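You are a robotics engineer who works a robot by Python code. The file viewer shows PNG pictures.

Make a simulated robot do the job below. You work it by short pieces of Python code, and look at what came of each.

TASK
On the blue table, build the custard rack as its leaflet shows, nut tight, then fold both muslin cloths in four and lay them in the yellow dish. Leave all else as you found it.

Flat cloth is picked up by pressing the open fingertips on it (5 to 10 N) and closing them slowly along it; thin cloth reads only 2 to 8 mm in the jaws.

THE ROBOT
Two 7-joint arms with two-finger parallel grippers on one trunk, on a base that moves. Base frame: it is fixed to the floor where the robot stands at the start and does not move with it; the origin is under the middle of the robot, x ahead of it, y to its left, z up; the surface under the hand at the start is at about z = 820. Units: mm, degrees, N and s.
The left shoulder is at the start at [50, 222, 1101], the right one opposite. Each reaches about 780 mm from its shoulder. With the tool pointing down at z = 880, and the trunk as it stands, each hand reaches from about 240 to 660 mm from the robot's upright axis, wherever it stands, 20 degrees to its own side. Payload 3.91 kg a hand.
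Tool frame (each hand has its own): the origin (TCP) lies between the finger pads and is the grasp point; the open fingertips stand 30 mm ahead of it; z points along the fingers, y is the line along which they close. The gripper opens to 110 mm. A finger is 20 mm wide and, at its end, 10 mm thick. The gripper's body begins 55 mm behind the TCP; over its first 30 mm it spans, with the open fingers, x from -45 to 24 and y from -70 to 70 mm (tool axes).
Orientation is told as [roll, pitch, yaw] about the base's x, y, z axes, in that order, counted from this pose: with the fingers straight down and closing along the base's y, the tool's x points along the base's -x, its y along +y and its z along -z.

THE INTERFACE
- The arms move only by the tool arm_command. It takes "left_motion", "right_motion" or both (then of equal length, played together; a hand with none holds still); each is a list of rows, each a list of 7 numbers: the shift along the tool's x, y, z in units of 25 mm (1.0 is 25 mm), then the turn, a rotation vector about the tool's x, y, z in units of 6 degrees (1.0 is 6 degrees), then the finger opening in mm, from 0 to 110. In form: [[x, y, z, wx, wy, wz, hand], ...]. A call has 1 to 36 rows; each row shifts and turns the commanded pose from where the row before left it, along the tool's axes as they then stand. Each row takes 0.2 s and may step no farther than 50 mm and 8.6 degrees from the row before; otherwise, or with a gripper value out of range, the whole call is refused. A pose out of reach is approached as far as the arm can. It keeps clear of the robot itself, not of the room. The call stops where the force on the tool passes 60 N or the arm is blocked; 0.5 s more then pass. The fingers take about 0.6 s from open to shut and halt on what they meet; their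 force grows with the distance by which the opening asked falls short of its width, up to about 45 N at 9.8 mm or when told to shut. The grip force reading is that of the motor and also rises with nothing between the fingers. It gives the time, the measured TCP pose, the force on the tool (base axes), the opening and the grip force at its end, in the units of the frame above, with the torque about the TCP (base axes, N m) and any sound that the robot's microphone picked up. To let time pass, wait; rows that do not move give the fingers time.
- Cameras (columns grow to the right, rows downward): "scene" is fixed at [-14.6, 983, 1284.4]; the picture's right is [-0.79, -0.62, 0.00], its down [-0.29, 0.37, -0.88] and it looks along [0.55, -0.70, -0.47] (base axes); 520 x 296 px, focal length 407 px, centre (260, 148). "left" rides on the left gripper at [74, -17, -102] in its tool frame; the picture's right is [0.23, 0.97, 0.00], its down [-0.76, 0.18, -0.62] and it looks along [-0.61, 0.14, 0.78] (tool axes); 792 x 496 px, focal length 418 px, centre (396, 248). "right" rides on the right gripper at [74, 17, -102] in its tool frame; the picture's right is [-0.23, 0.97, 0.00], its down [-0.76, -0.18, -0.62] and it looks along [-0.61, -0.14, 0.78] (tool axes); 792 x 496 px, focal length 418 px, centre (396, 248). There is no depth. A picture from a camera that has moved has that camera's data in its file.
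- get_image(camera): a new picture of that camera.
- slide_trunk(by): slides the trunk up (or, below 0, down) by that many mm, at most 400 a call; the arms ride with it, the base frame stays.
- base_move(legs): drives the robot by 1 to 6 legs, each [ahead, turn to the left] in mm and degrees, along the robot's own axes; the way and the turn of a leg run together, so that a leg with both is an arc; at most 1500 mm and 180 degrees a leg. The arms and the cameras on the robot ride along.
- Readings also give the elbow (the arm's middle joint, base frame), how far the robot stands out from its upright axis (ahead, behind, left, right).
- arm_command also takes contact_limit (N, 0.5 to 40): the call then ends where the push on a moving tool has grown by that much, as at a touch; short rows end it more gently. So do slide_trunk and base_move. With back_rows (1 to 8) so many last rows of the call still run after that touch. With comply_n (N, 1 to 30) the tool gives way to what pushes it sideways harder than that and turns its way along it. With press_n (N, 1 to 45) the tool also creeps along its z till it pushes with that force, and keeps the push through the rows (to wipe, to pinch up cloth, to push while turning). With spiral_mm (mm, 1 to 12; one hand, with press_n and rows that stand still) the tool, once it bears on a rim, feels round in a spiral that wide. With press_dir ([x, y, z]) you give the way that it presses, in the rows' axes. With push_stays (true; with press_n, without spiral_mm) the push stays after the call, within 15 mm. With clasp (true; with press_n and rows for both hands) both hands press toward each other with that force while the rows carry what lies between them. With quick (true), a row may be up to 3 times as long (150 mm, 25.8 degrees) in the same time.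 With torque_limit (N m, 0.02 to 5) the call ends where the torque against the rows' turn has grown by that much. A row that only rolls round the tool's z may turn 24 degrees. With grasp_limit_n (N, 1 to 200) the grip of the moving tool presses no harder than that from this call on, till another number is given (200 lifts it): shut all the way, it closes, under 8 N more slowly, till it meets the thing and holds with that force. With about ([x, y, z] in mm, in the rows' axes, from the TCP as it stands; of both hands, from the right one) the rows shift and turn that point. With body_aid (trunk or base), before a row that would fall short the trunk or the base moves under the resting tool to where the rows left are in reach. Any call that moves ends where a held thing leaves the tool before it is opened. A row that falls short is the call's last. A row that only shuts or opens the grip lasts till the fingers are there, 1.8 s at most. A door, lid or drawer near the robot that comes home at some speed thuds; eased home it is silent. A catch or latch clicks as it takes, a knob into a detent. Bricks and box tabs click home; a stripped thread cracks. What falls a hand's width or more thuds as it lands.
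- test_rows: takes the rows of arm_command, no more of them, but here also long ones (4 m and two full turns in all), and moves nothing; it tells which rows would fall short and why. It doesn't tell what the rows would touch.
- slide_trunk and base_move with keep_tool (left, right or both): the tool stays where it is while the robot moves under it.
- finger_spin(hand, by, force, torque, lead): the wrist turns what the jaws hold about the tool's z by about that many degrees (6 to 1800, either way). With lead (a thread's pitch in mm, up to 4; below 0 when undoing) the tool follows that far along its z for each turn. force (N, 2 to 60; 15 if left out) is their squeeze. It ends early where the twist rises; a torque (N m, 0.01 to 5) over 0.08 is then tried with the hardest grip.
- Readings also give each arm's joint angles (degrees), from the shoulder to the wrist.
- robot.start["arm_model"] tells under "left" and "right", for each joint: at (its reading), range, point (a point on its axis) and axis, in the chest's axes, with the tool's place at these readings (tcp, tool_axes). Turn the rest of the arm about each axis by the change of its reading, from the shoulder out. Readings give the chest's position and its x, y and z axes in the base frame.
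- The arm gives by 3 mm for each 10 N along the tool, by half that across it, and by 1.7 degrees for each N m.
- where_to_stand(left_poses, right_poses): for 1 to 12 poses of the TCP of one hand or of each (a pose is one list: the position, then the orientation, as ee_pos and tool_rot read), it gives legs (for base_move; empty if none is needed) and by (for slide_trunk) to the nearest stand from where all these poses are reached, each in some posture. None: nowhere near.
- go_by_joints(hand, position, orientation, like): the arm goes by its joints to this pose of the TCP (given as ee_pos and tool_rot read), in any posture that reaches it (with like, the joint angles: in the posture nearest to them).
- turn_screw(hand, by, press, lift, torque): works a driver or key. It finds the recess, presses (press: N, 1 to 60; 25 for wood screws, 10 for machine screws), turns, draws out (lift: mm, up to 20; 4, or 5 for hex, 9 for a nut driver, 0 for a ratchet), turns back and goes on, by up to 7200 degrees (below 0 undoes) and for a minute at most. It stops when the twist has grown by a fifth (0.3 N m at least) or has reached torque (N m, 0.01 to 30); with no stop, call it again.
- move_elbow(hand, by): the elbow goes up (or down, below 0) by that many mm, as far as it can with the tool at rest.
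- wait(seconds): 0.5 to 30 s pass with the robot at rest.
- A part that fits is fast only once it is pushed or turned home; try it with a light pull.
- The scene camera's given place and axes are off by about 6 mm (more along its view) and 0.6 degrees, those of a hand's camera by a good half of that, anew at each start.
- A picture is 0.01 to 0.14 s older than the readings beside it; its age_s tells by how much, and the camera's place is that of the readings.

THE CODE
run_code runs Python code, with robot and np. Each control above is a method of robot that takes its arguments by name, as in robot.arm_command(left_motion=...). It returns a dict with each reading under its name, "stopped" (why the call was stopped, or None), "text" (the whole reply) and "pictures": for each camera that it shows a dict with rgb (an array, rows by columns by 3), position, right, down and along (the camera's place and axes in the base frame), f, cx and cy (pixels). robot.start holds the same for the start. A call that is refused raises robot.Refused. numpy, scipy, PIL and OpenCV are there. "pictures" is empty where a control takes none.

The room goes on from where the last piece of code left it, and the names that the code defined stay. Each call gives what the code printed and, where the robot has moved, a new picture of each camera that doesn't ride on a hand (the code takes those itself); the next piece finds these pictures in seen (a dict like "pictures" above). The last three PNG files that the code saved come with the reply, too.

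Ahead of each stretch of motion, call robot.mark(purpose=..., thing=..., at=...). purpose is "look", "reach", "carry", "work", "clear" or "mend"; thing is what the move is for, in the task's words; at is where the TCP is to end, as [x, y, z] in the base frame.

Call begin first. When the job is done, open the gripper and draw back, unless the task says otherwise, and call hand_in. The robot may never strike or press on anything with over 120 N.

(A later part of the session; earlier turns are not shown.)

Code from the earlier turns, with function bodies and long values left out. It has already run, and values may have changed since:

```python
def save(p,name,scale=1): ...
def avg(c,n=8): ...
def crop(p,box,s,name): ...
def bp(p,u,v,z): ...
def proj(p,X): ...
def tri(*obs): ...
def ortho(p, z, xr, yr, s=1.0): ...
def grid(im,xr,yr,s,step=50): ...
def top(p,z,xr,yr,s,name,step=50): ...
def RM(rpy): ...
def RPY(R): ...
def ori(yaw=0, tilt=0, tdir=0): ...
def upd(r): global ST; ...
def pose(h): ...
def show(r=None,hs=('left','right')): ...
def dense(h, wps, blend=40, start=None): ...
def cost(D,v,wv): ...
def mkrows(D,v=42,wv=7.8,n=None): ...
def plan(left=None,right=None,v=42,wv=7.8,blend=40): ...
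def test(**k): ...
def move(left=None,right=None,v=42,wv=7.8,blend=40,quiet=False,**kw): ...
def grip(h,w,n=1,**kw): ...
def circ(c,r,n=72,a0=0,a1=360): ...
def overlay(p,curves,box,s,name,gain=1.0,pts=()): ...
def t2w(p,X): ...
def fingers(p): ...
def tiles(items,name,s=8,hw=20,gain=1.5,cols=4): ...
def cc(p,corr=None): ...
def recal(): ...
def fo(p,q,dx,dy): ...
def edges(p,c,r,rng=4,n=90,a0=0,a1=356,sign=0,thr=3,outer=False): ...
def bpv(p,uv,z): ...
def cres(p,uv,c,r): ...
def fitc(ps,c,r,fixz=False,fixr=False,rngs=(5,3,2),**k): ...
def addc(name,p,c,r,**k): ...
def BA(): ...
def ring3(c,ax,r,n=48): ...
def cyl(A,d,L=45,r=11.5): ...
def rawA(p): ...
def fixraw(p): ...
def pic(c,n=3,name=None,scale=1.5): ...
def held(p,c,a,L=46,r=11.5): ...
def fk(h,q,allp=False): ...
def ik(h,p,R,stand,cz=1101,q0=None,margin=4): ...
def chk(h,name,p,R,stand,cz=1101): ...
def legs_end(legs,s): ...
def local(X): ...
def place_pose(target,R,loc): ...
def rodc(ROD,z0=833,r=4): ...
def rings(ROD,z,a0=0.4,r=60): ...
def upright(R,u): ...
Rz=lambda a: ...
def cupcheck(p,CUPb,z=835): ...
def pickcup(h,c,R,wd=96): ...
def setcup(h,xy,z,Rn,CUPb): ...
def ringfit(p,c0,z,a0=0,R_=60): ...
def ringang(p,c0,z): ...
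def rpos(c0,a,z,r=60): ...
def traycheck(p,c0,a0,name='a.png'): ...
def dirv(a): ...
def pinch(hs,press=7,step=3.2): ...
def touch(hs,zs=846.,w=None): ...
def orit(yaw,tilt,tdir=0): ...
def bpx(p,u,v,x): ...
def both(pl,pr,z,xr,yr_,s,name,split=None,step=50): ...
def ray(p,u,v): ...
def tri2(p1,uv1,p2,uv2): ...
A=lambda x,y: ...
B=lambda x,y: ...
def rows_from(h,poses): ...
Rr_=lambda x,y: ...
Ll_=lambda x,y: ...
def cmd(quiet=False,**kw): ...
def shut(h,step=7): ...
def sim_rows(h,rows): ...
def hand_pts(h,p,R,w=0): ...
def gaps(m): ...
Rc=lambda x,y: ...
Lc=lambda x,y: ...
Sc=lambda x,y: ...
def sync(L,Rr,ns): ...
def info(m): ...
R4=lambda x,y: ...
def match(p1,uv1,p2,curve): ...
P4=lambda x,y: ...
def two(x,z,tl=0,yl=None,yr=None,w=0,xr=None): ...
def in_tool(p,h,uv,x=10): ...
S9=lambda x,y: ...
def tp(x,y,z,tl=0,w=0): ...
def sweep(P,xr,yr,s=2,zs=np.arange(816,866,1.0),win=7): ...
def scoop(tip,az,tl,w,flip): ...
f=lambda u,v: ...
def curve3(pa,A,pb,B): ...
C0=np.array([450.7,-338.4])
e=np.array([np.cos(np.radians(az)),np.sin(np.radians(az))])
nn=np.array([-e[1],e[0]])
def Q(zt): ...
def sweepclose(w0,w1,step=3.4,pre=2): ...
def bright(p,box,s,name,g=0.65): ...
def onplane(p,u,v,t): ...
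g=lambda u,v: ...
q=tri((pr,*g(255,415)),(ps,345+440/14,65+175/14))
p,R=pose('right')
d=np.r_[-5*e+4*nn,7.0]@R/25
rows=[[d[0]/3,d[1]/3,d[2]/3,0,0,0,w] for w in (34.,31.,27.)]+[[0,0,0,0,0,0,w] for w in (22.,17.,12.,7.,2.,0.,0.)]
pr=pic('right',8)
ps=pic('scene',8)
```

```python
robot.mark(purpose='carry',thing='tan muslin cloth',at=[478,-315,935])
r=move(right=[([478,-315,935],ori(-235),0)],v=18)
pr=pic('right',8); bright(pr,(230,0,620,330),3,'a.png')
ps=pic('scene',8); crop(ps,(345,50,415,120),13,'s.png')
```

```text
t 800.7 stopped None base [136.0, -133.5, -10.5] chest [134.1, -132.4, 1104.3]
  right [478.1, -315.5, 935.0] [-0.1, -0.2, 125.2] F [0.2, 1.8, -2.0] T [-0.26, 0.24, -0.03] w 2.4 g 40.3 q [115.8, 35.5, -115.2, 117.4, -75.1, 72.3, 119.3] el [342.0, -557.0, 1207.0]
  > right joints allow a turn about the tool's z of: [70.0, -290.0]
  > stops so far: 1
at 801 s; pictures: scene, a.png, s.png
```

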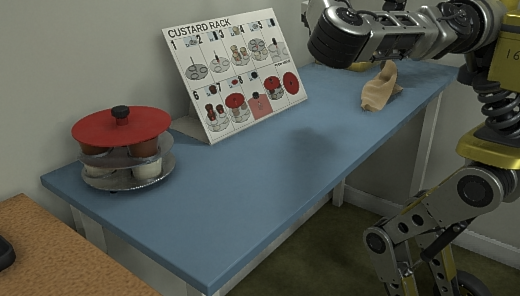

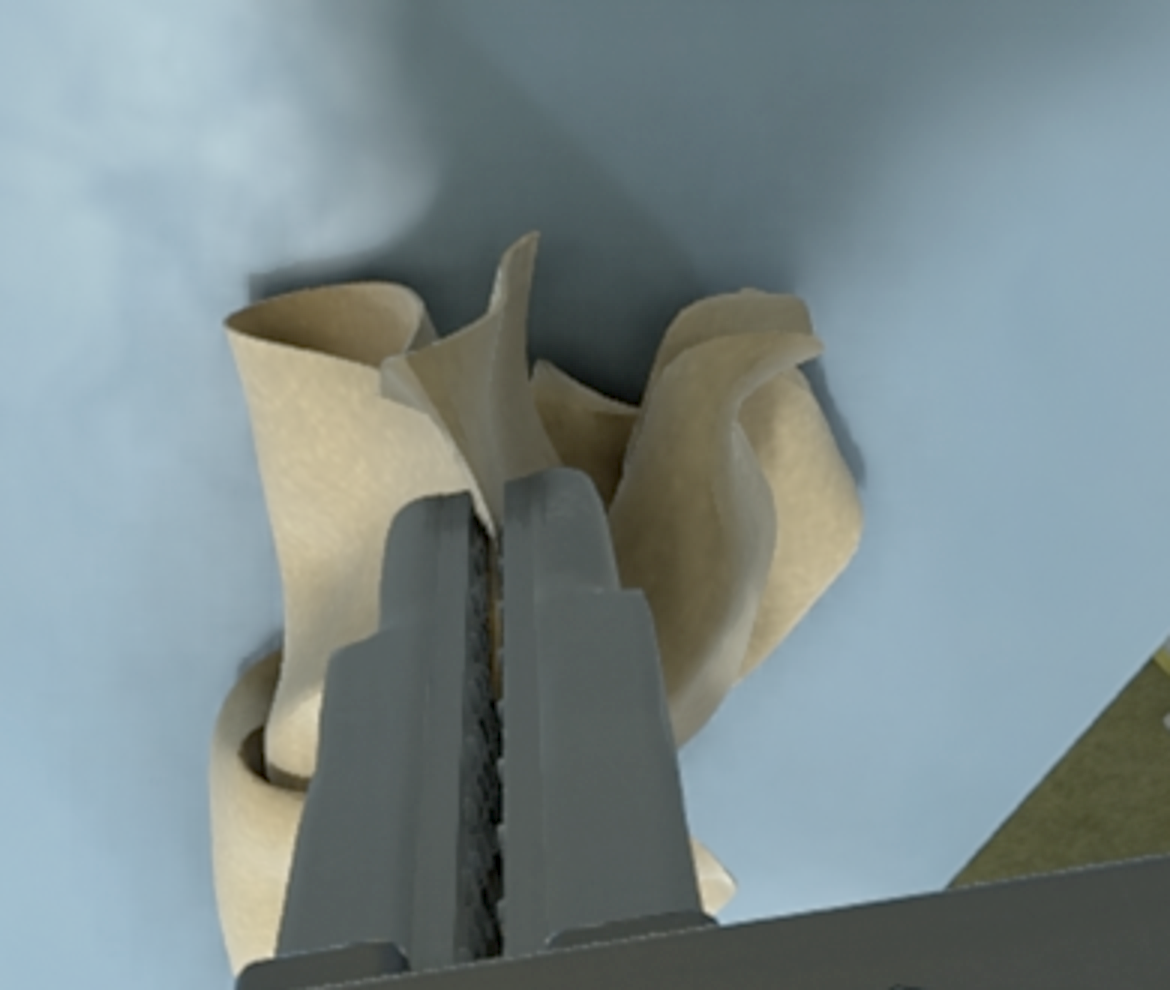

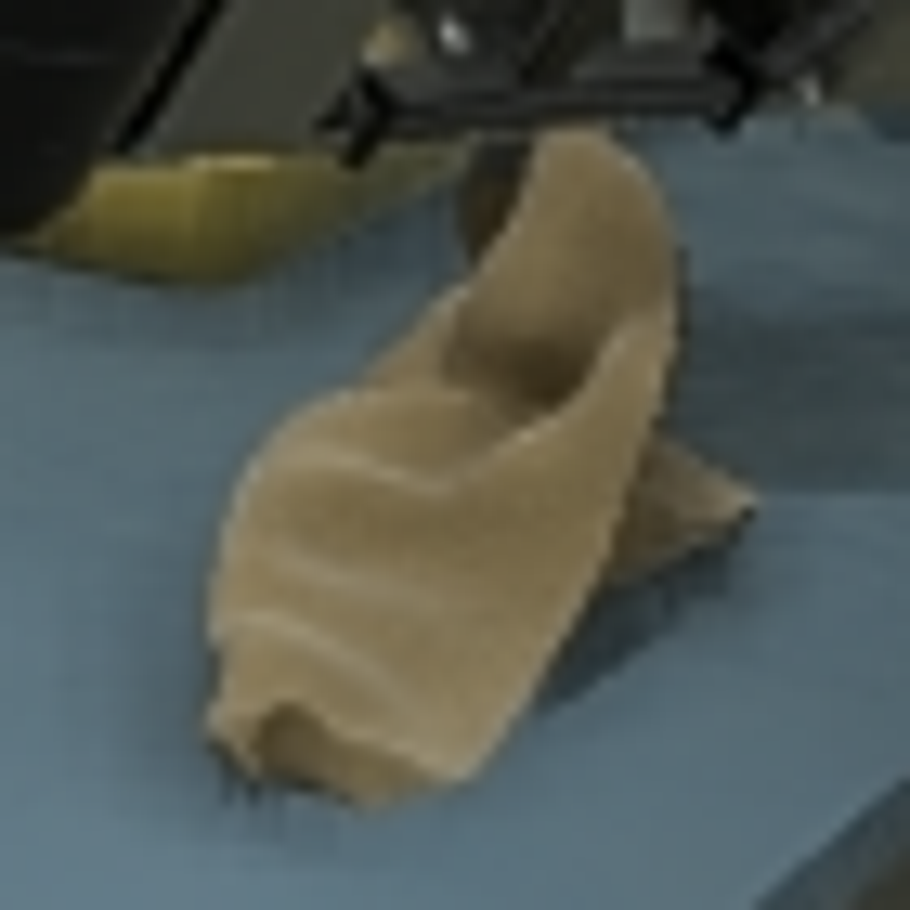

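```python
def at(tip,R,w=0): return (np.array(tip,float)-30*R[:,2],R,w)
robot.mark(purpose='carry',thing='tan muslin cloth',at=[520,-281,1156])
Rr=[([480,-290,1040],ori(-195),0),([500,-280,1130],ori(-140,20,90),0),at([520,-260,1135],ori(-90,45,90))]
Lw=[at([520,-135,1195],ori(90,45,-90),44)]
m=plan(Lw,Rr,v=36); ok,gp=info(m); print(gaps(m),len(m['left_motion']))
if ok and gp>25: cmd(**m)
pr=pic('right',5,'r.png',1.5); pl=pic('left',5,'l.png',1.5); ps=pic('scene',5); crop(ps,(290,0,450,130),6,'s.png')
```

```text
tips [421 402 383 364 346 329 313 298 282 267 252 237 223 209 197 184 172 161 150 142 139]
gap 126.0 step [(15, np.float64(2.1)), (21, np.float64(7.8))]
every row is in reach
[268. 249. 233. 220. 210. 207. 204. 197. 193. 190. 188. 186. 184. 177. 170. 165. 155. 144. 135. 129. 126.] 21
t 805.3 stopped None base [136.0, -133.4, -10.5] chest [134.1, -132.2, 1103.5]
  left [519.6, -113.8, 1216.8] [0.0, 45.1, 89.7] F [-0.4, 0.2, -3.1] T [-0.21, 0.0, 0.17] w 44.6 g 0.0 q [134.1, 50.7, -96.2, 104.4, -38.7, 67.2, -21.9] el [408.0, 264.0, 1244.0]
  right [520.4, -280.7, 1156.0] [0.2, 44.9, -90.2] F [0.2, 1.1, -0.1] T [0.04, 0.11, 0.04] w 2.4 g 40.5 q [101.4, 42.9, -69.5, 95.4, -48.7, 82.1, -38.0] el [330.0, -586.0, 1156.0]
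  > left joints allow a turn about the tool's z of: [160.0, -220.0]
  > right joints allow a turn about the tool's z of: [250.0, -140.0]
  > stops so far: 1
at 806 s; pictures: scene, r.png, l.png, s.png
```

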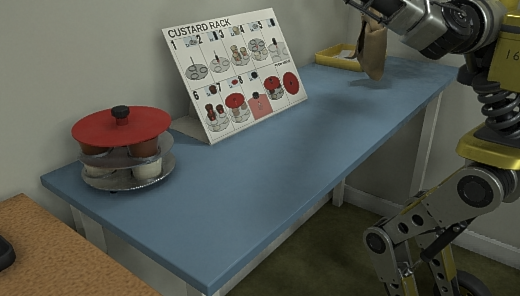

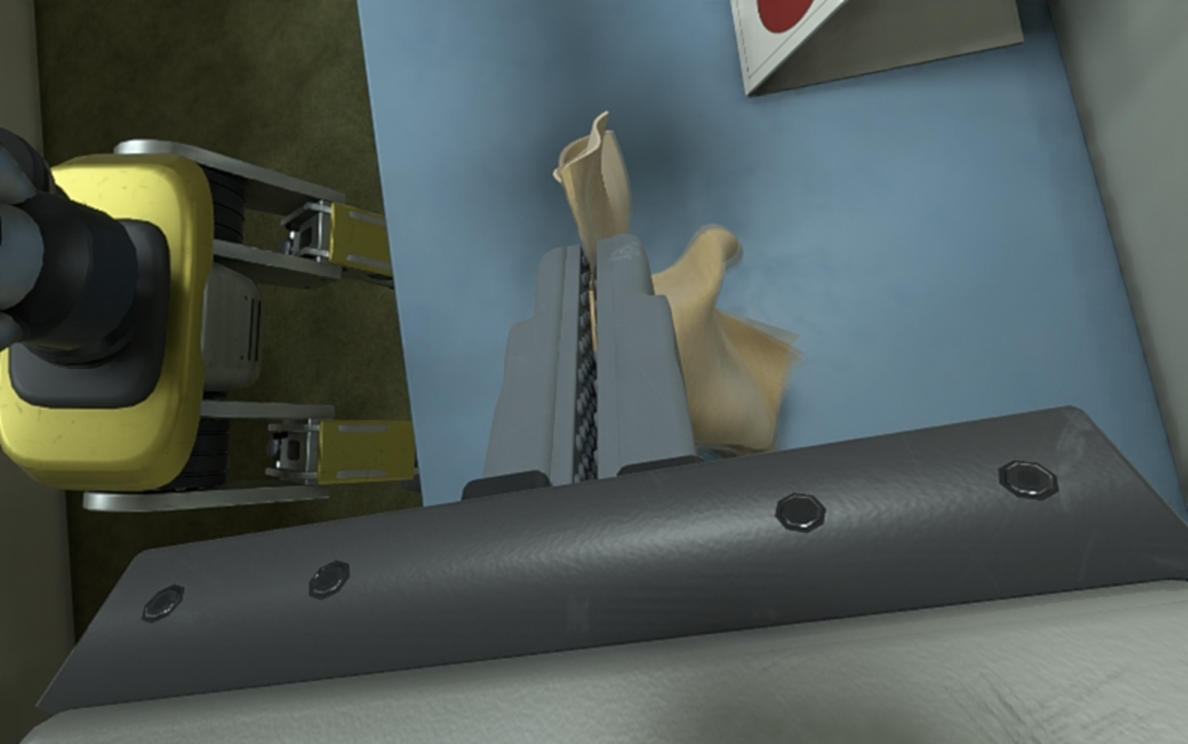

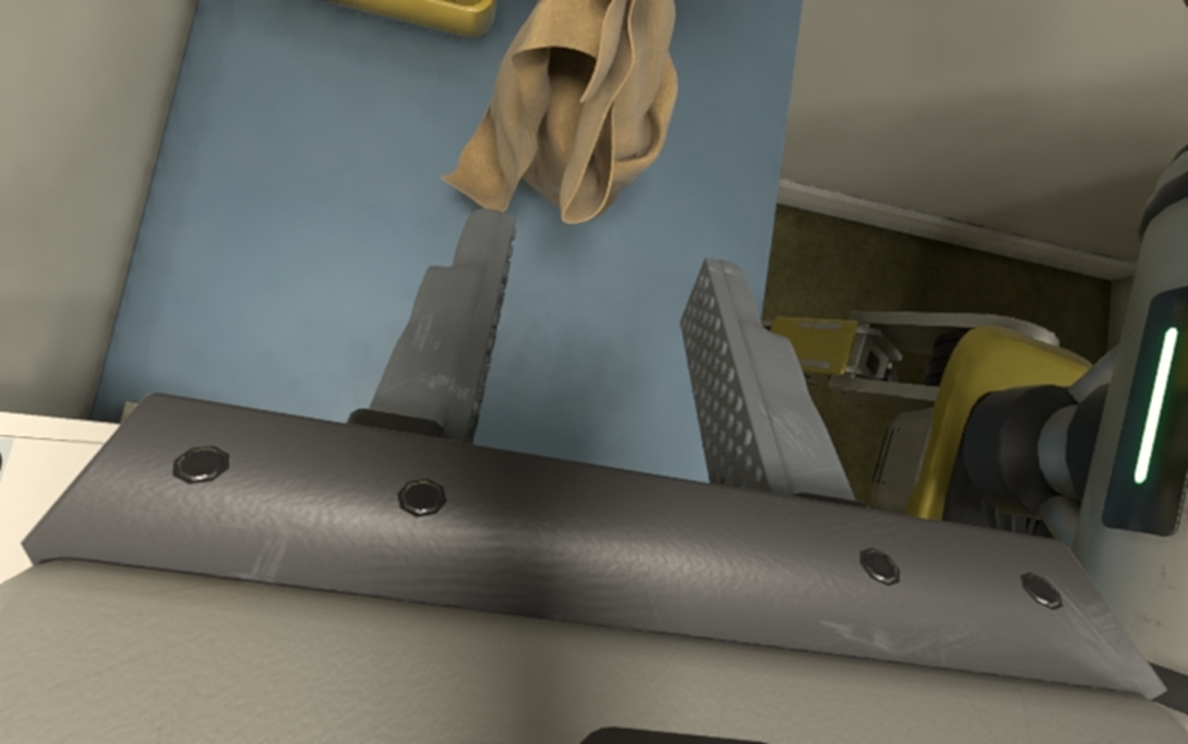

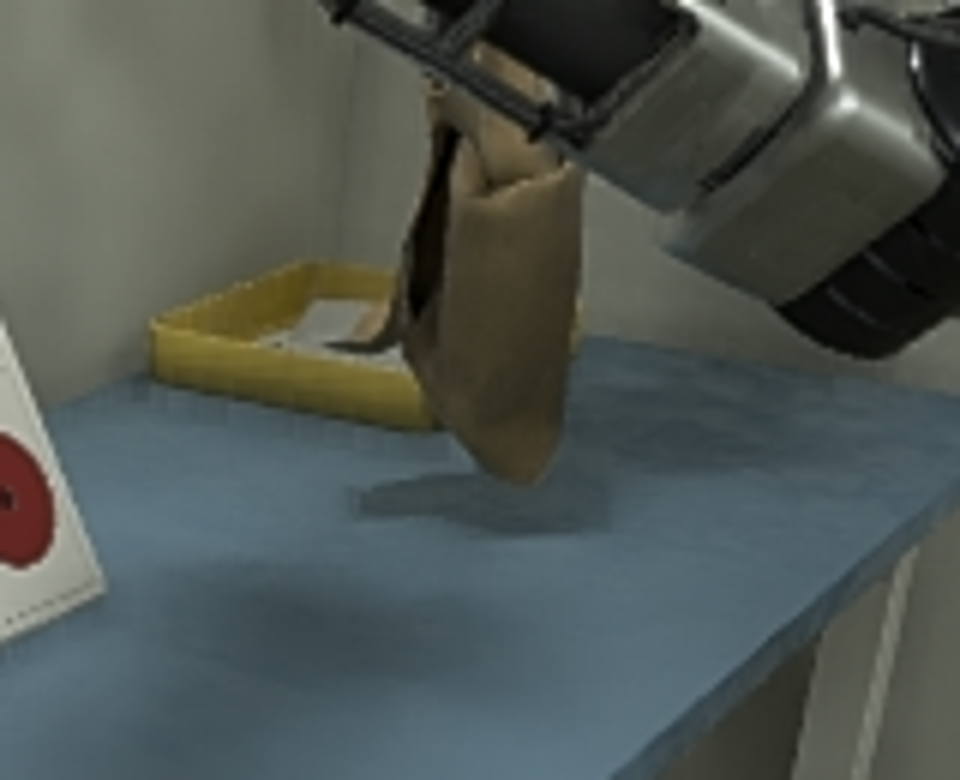

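```python
pr=pic('right',4); pl=pic('left',4)
crop(pr,(340,50,460,200),7,'a.png'); crop(pl,(280,0,470,160),6,'b.png')
print(tri((pr,606/1.5,113/1.5),(pl,585/1.5,100/1.5)))
print(tri((pr,800/1.5,355/1.5),(pl,443/1.5,179/1.5)))
```

```text
(array([ 528.2, -215.8, 1128.7]), [np.float64(0.8859849264588308), np.float64(0.8859849264588316)])
(array([ 604.6, -264.3,  899.2]), [np.float64(0.0136297056822236), np.float64(0.013629705682196314)])
at 806 s; pictures: a.png, b.png
```

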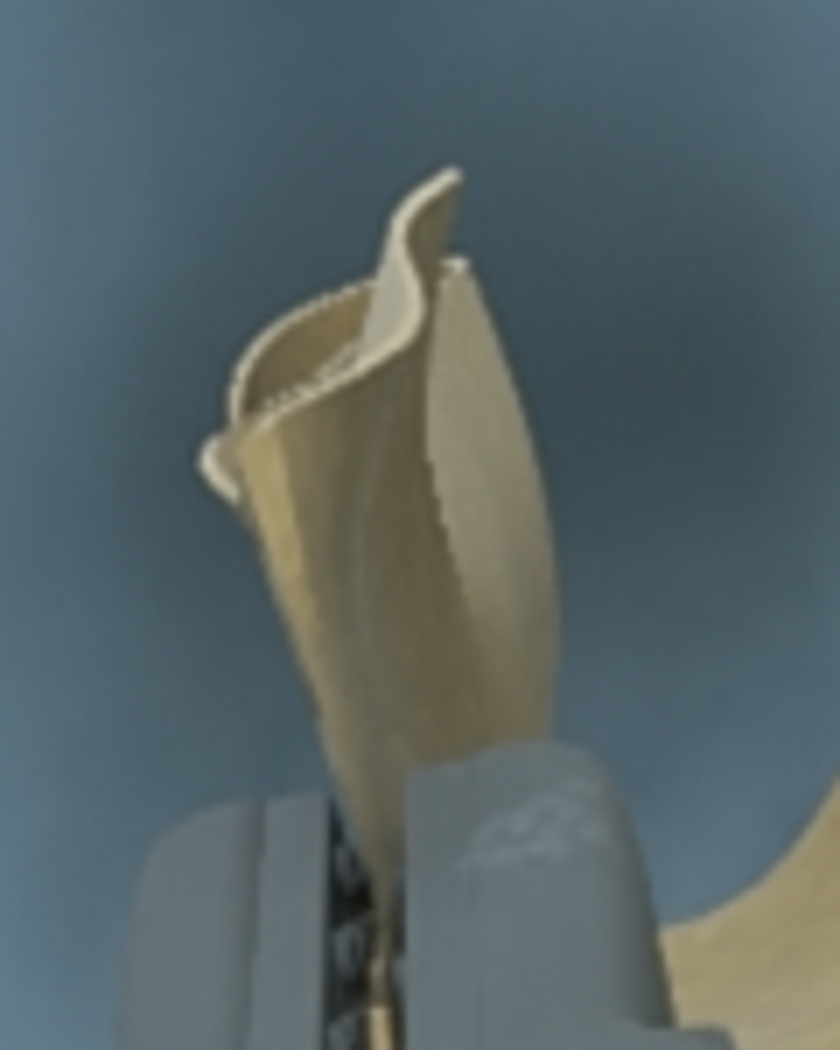

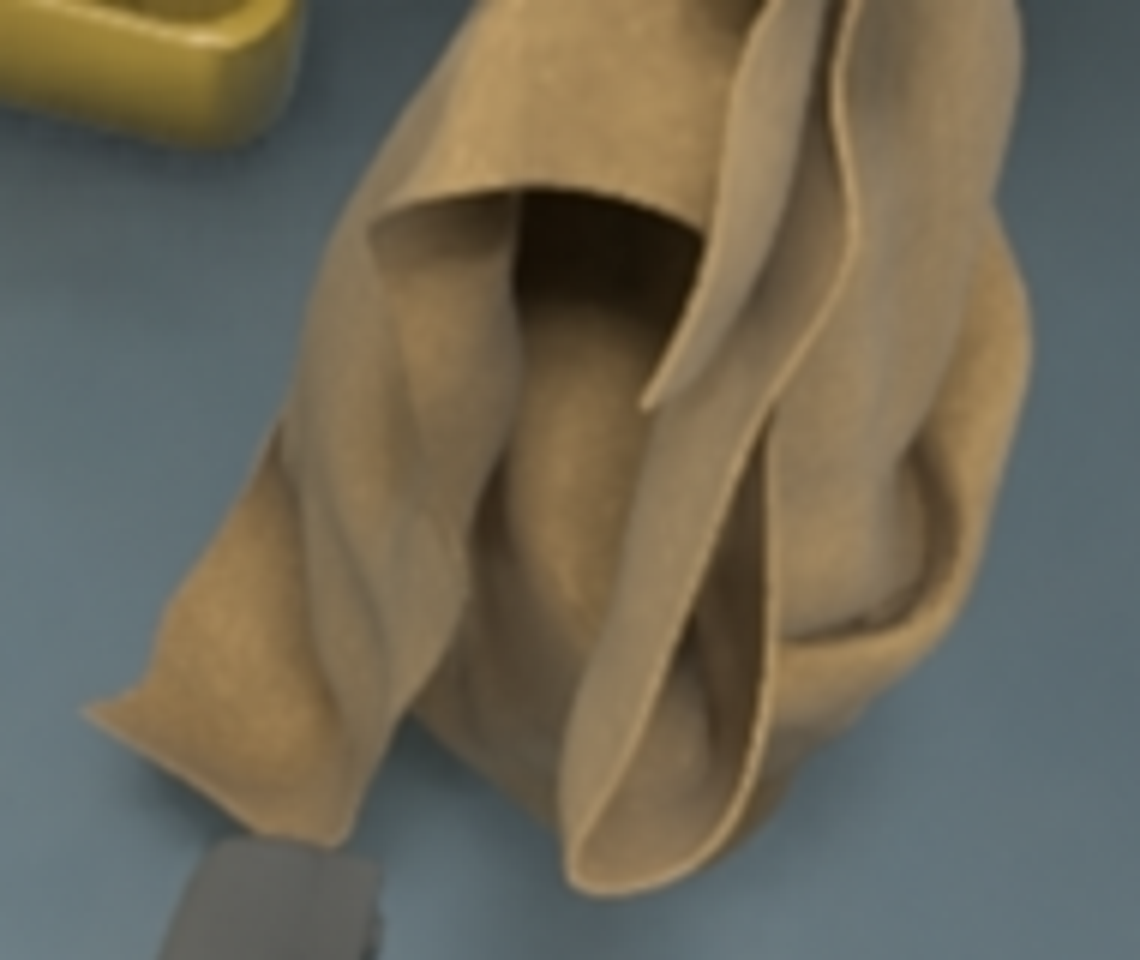

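```python
robot.mark(purpose='reach',thing='tan muslin cloth',at=[530,-212,1139])
RLg=ori(90,45,-90)
Lw=[at([531,-210,1140],RLg,26)]
m=plan(Lw,None,v=28); ok,gp=info(m); print(gaps(m))
if ok and gp>15: cmd(**m)
pl0=pl
pr=pic('right',4); pl=pic('left',4)
crop(pr,(300,0,520,220),5,'a.png'); crop(pl,(290,40,510,280),5,'b.png')
```

```text
gap 37.0 step [(25, np.float64(0.1))]
every row is in reach
[111.  86.  62.  45.  37.]
t 807.9 stopped None base [136.0, -133.4, -10.5] chest [134.1, -132.3, 1103.9]
  left [531.6, -188.6, 1160.9] [-0.2, 45.0, 90.0] F [-1.7, 1.4, -2.6] T [-0.31, -0.16, 0.39] w 27.5 g 0.0 q [128.8, 40.1, -100.5, 105.7, -44.9, 53.3, -18.4] el [442.0, 217.0, 1252.0]
  > left joints allow a turn about the tool's z of: [170.0, -230.0]
  > stops so far: 1
at 808 s; pictures: scene, a.png, b.png
```

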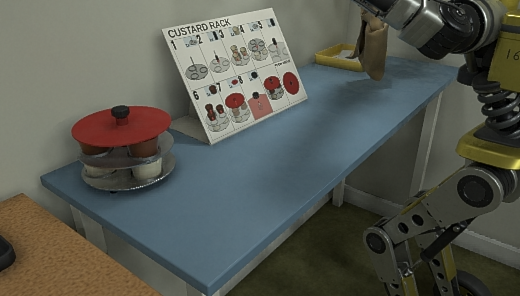

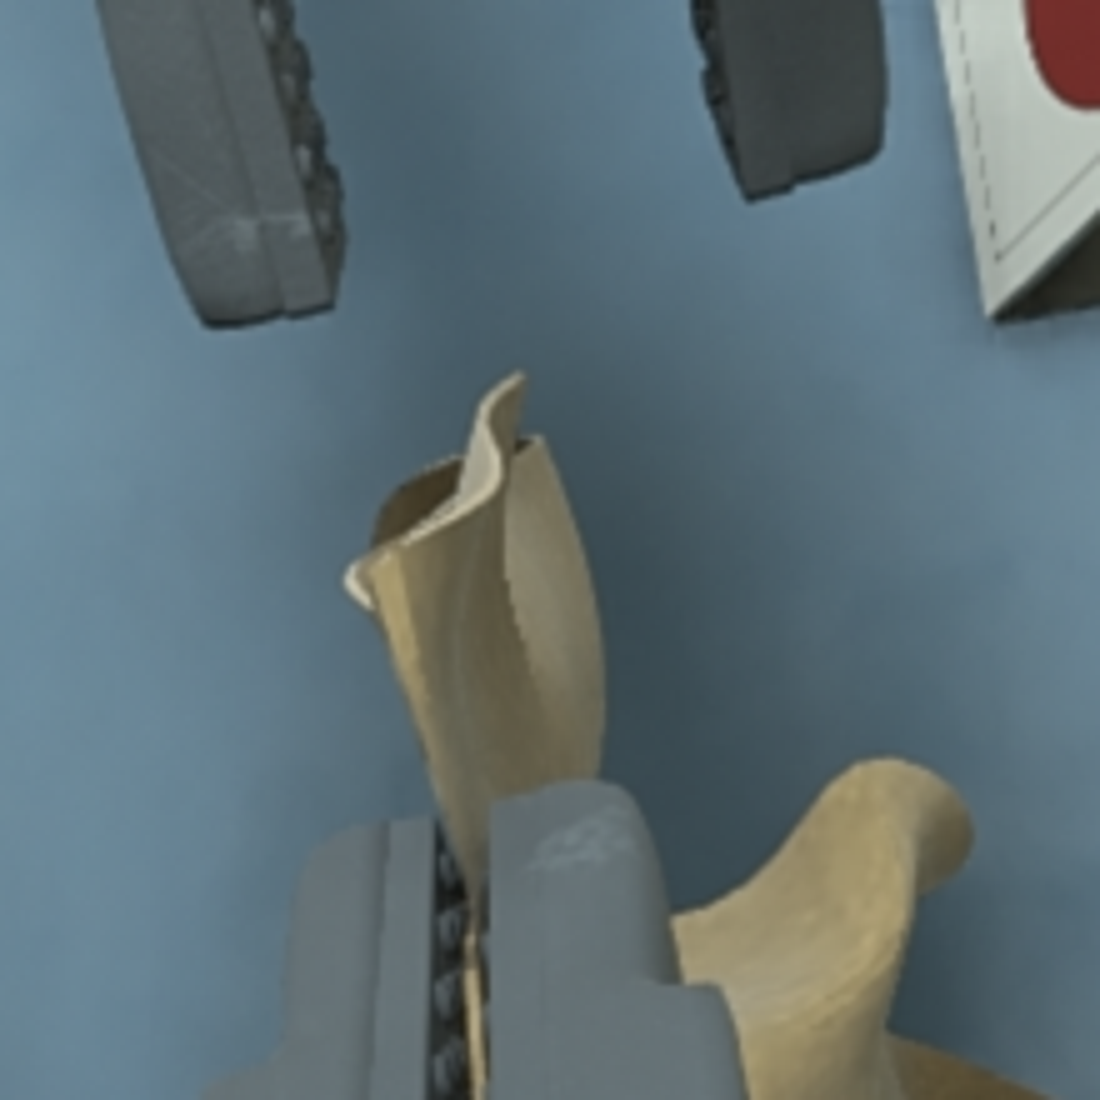

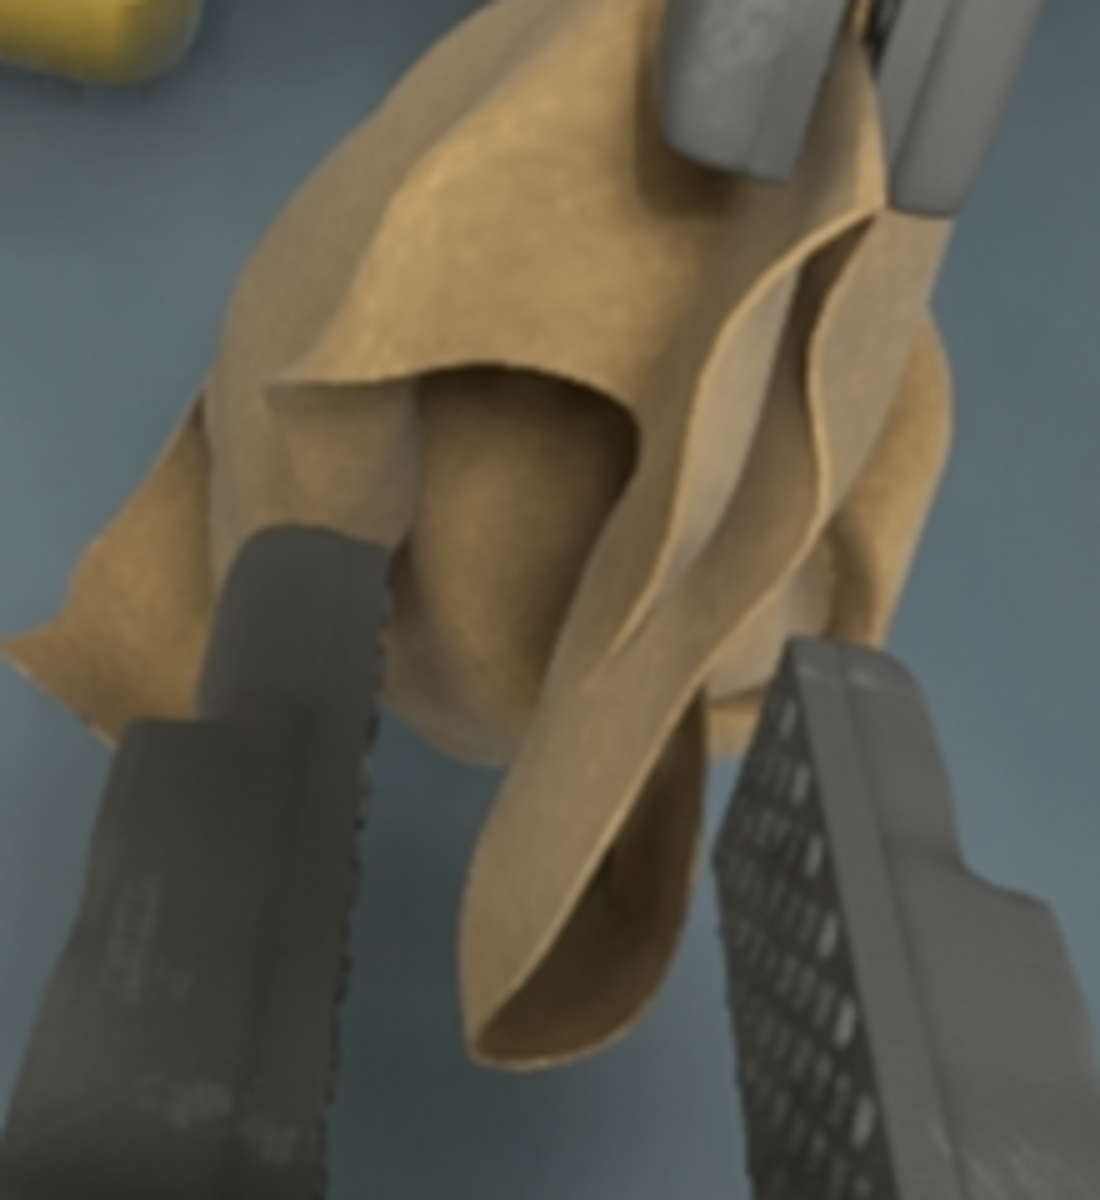

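```python
gL=lambda u,v:(290+u/5,40+v/5); gR=lambda u,v:(300+u/5,v/5)
print('tip',tri((pl,*gL(588,688)),(pr,*gR(520,373))))
print('apex',tri((pl,*gL(880,208)),(pr,*gR(350,580))))
print('A',tri((pl,*gL(475,1055)),(pr,*gR(538,438))))
for x in (522,524,526):
    out=[]
    for a in [(780,265),(700,390),(680,500),(650,595)]:
        o,d=ray(pl,*gL(*a)); out.append((o+d*(x-o[0])/d[0]).round())
    print(x,out)
def c3(pa,A,pb,B):
    B=np.array(B,float); t=np.linspace(0,len(B)-1,200); Bd=np.stack([np.interp(t,np.arange(len(B)),B[:,k]) for k in (0,1)],1)
    for a in A:
        res=[tri((pa,*a),(pb,*b)) for b in Bd]; i=np.argmin([r_[1][0] for r_ in res]); print(res[i][0],round(res[i][1][0],2))
print('B edge');c3(pl,[gL(*a) for a in [(780,265),(700,390),(680,500),(650,595)]],pr,[gR(*a) for a in [(350,580),(400,548),(470,510),(497,480),(487,440),(485,410),(520,373)]])
print('2nd');c3(pl,[gL(*a) for a in [(815,350),(822,490),(770,595),(700,680),(600,860)]],pl0,[(280+u/6,v/6) for u,v in [(850,0),(835,80),(852,240),(820,320),(760,420),(690,610),(630,760),(578,870)]])
pL,RL=pose('left')
for sy in (1,-1):
  for sx in (1,-1):
    q=pL+RL@np.array([10*sx,13.7*sy,30]); print(q.round(1),((proj(pr,q[None])[0]-[300,0])*5).round(),((proj(pl,q[None])[0]-[290,40])*5).round())
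```

```text
tip (array([ 528.7, -215.1, 1128.6]), [np.float64(0.5366571568456349), np.float64(0.5366571568457399)])
apex (array([ 518.3, -242.4, 1158.3]), [np.float64(0.17009084774989058), np.float64(0.17009084775007832)])
A (array([ 526.2, -191.3, 1072.6]), [np.float64(0.8161539830392028), np.float64(0.8161539830395648)])
522 [array([ 522., -243., 1146.]), array([ 522., -244., 1121.]), array([ 522., -235., 1120.]), array([ 522., -229., 1113.])]
524 [array([ 524., -238., 1156.]), array([ 524., -239., 1133.]), array([ 524., -230., 1132.]), array([ 524., -225., 1125.])]
526 [array([ 526., -233., 1166.]), array([ 526., -234., 1144.]), array([ 526., -226., 1144.]), array([ 526., -220., 1138.])]
B edge
[ 523.8 -238.7 1154.9] 0.01
[ 526.3 -232.9 1146.1] 0.0
[ 524.7 -228.6 1136.3] 0.01
[ 524.3 -223.9 1127.5] 0.02
2nd
[ 518.1 -238.7 1144.2] 0.02
[ 513.5 -232.8 1134.2] 0.0
[ 514.7 -226.1 1127.4] 0.03
[ 517.3 -221.2 1117.4] 0.04
[ 519.6 -208.9 1095.8] 0.01
[ 518.  -216.9 1146.7] [329. 302.] [780. 626.]
[ 518.  -202.8 1132.6] [343. 231.] [700. 857.]
[ 545.4 -216.9 1146.8] [721. 201.] [397. 543.]
[ 545.4 -202.7 1132.6] [696. 139.] [346. 786.]
at 808 s; pictures: none, as the robot has not moved
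```

```python
Lw=[at([533,-214,1137],RLg,22),at([533,-233,1119],RLg,22)]
m=plan(Lw,None,v=10); ok,gp=info(m); print(gaps(m))
if ok and gp>8: cmd(**m)
pr=pic('right',4); pl=pic('left',4)
crop(pr,(300,0,520,220),5,'a.png'); crop(pl,(290,60,510,300),5,'b.png')
```

```text
gap 21.0 step [(8, np.float64(0.2))]
every row is in reach
[33. 27. 23. 21. 21.]
t 809.3 stopped None base [136.0, -133.4, -10.5] chest [134.1, -132.4, 1103.9]
  left [533.4, -212.1, 1139.9] [-0.1, 45.0, 90.0] F [0.1, 0.9, -2.5] T [-0.19, 0.07, 0.15] w 22.4 g 0.1 q [126.7, 36.4, -101.8, 105.6, -47.4, 49.0, -16.9] el [453.0, 199.0, 1251.0]
  > left joints allow a turn about the tool's z of: [170.0, -240.0]
  > stops so far: 1
at 810 s; pictures: scene, a.png, b.png
```

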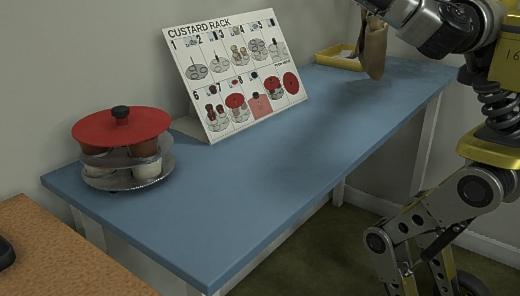

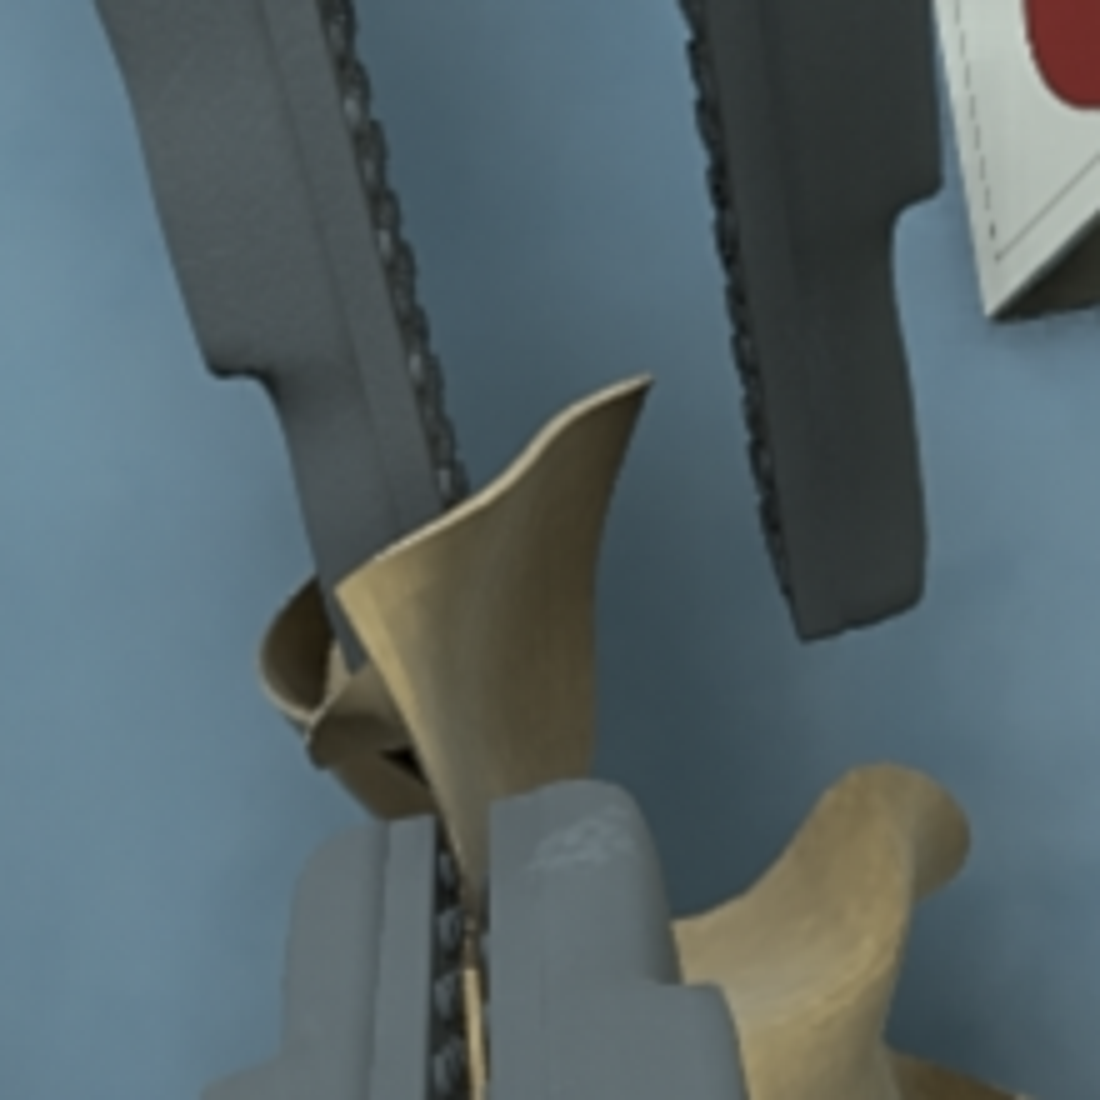

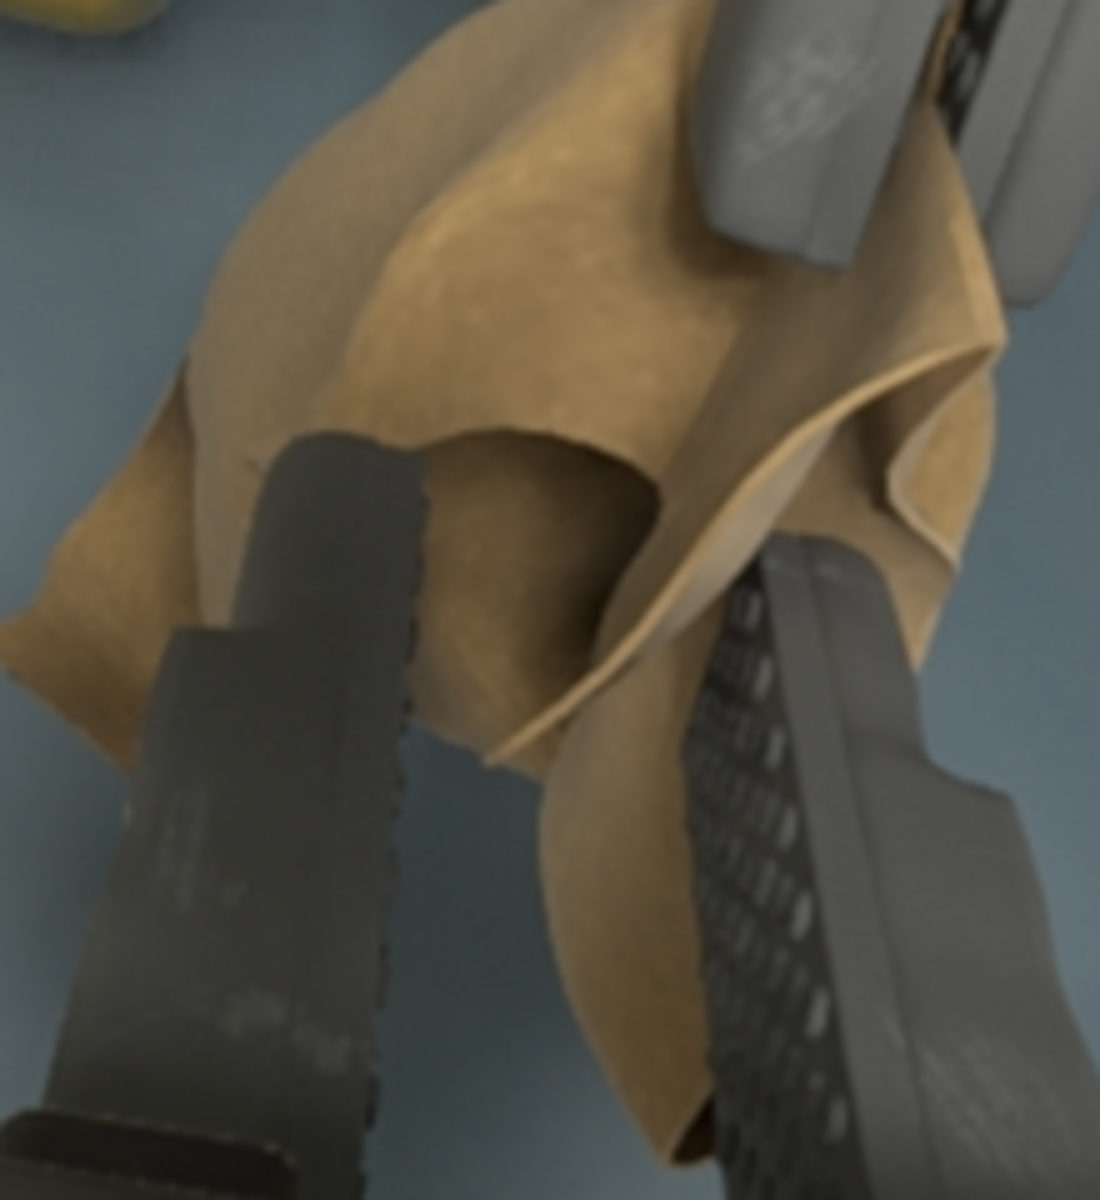

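```python
gL=lambda u,v:(290+u/5,60+v/5)
q=tri((pl,*gL(488,762)),(pr,*gR(652,378))); pL,RL=pose('left'); print(q,(q[0]-pL)@RL)
tl=(q[0]-pL)@RL
if abs(tl[0])<8 and tl[2]<20:
    d=np.array([-6.,0,0])@RL/25
    rows=[[d[0]/3,d[1]/3,d[2]/3,0,0,0,w] for w in (17.,12.,7.)]+[[0,0,0,0,0,0,w] for w in (2.,0.,0.)]
    r=cmd(left_motion=rows,grasp_limit_n=200)
    pr=pic('right',4); pl=pic('left',4)
    crop(pr,(300,0,520,220),5,'a.png'); crop(pl,(290,60,510,300),5,'b.png')
```

```text
(array([ 538.4, -219. , 1129.9]), [np.float64(0.5569407256950916), np.float64(0.5569407256948677)]) [-2.2 -5.  12. ]
t 820.7 stopped None base [136.0, -133.4, -10.5] chest [134.1, -132.4, 1103.9]
  left [527.8, -211.6, 1139.8] [-0.1, 45.0, 90.0] F [-0.6, 0.6, -0.7] T [0.06, -0.06, 0.26] w 1.9 g 7.1 q [127.1, 36.7, -101.8, 106.8, -47.6, 48.6, -15.9] el [451.0, 200.0, 1252.0]
  > left joints allow a turn about the tool's z of: [170.0, -240.0]
  > stops so far: 1
at 821 s; pictures: scene, a.png, b.png
```

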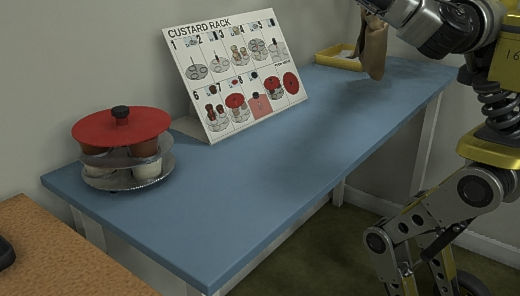

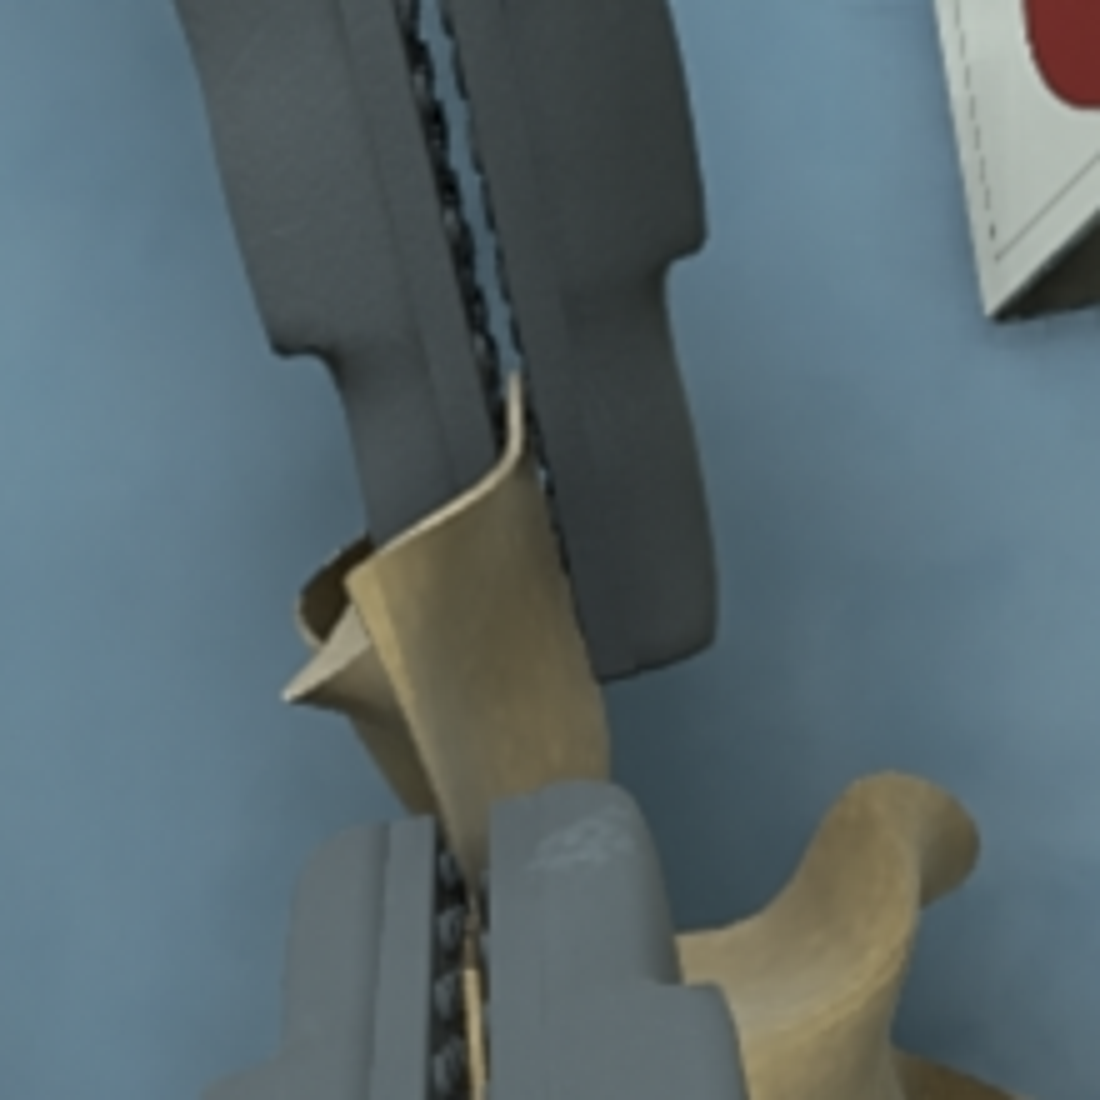

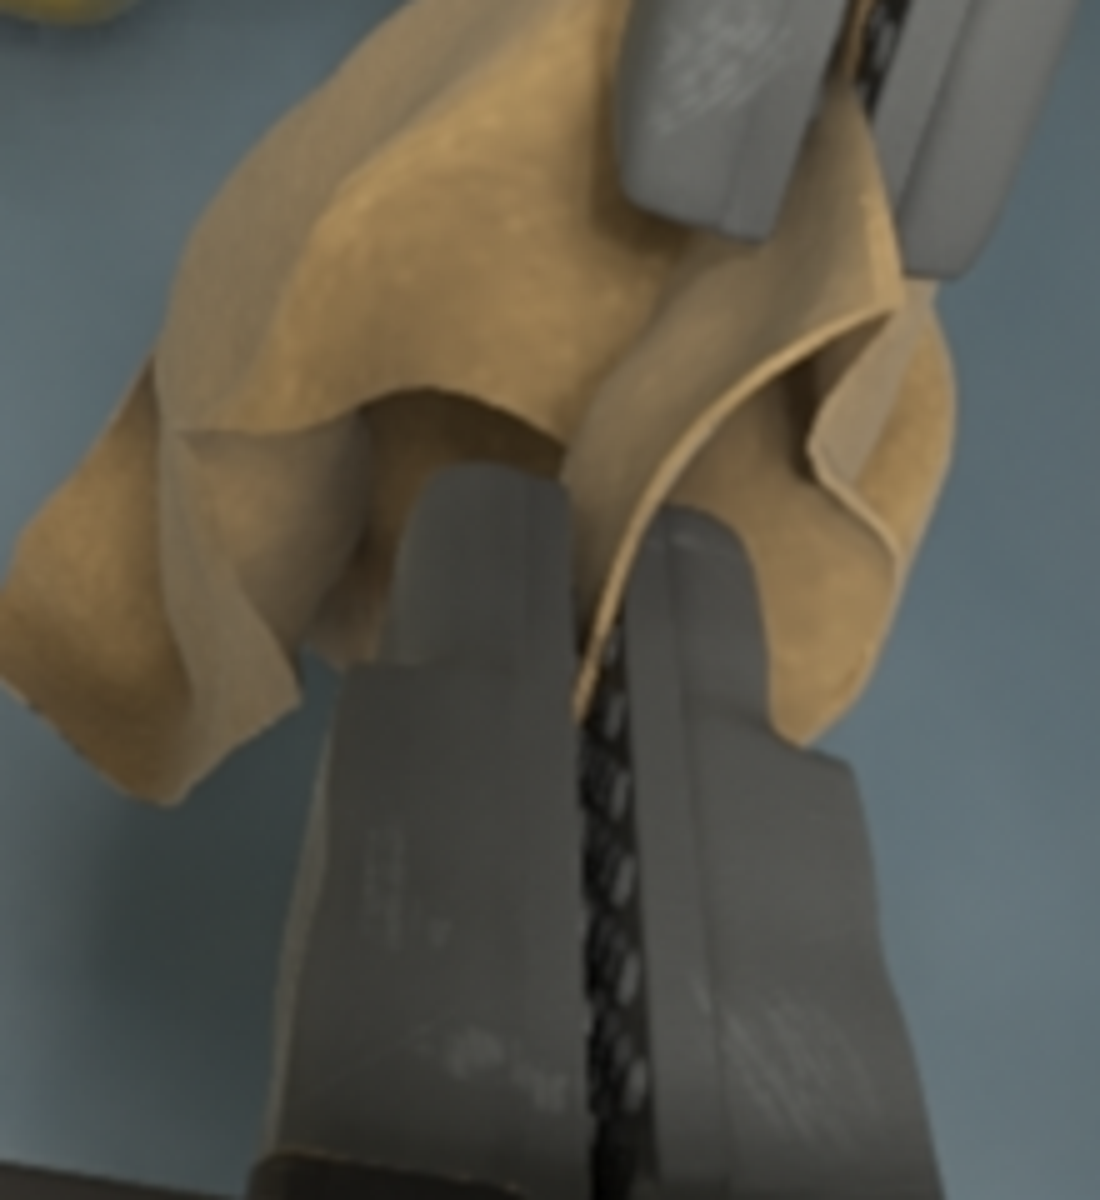

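```python
robot.mark(purpose='work',thing='tan muslin cloth',at=[528,-190,1122])
r=cmd(right_motion=[[0,0,0,0,0,0,0]],grasp_limit_n=3)
r=move(left=[at([527,-213,1101],RLg,0)],v=6,contact_limit=8)
show(r,['right'])
pr=pic('right',3); pl=pic('left',3)
crop(pr,(300,0,520,220),5,'a.png'); crop(pl,(290,20,510,260),5,'b.png')
```

```text
t 821.2 stopped None base [136.0, -133.4, -10.5] chest [134.1, -132.4, 1103.9]
  right [520.4, -280.8, 1155.9] [0.1, 44.8, -90.3] F [0.3, 0.9, 0.0] T [0.01, 0.08, 0.08] w 2.7 g 6.0 q [101.4, 43.0, -69.5, 95.5, -48.8, 82.0, -37.9] el [330.0, -586.0, 1156.0]
  > right joints allow a turn about the tool's z of: [250.0, -140.0]
  > stops so far: 1
t 823.1 stopped None base [136.0, -133.5, -10.5] chest [134.1, -132.4, 1103.9]
  left [525.8, -192.5, 1122.4] [0.2, 45.0, 90.0] F [-1.4, -0.7, -1.0] T [-0.21, -0.16, 0.31] w 1.9 g 6.7 q [125.9, 40.9, -102.7, 110.9, -49.0, 47.7, -16.9] el [448.0, 219.0, 1240.0]
  > left joints allow a turn about the tool's z of: [170.0, -240.0]
  > stops so far: 1
t 823.1 stopped None base [136.0, -133.5, -10.5] chest [134.1, -132.4, 1103.9]
  right [520.3, -280.5, 1155.5] [0.1, 44.9, -90.3] F [0.4, 3.1, -1.4] T [0.05, 0.05, 0.13] w 2.4 g 5.5 q [101.3, 43.0, -69.5, 95.6, -48.8, 81.9, -37.9] el [330.0, -587.0, 1156.0]
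  > left joints allow a turn about the tool's z of: [170.0, -240.0]
  > stops so far: 1
at 824 s; pictures: scene, a.png, b.png
```

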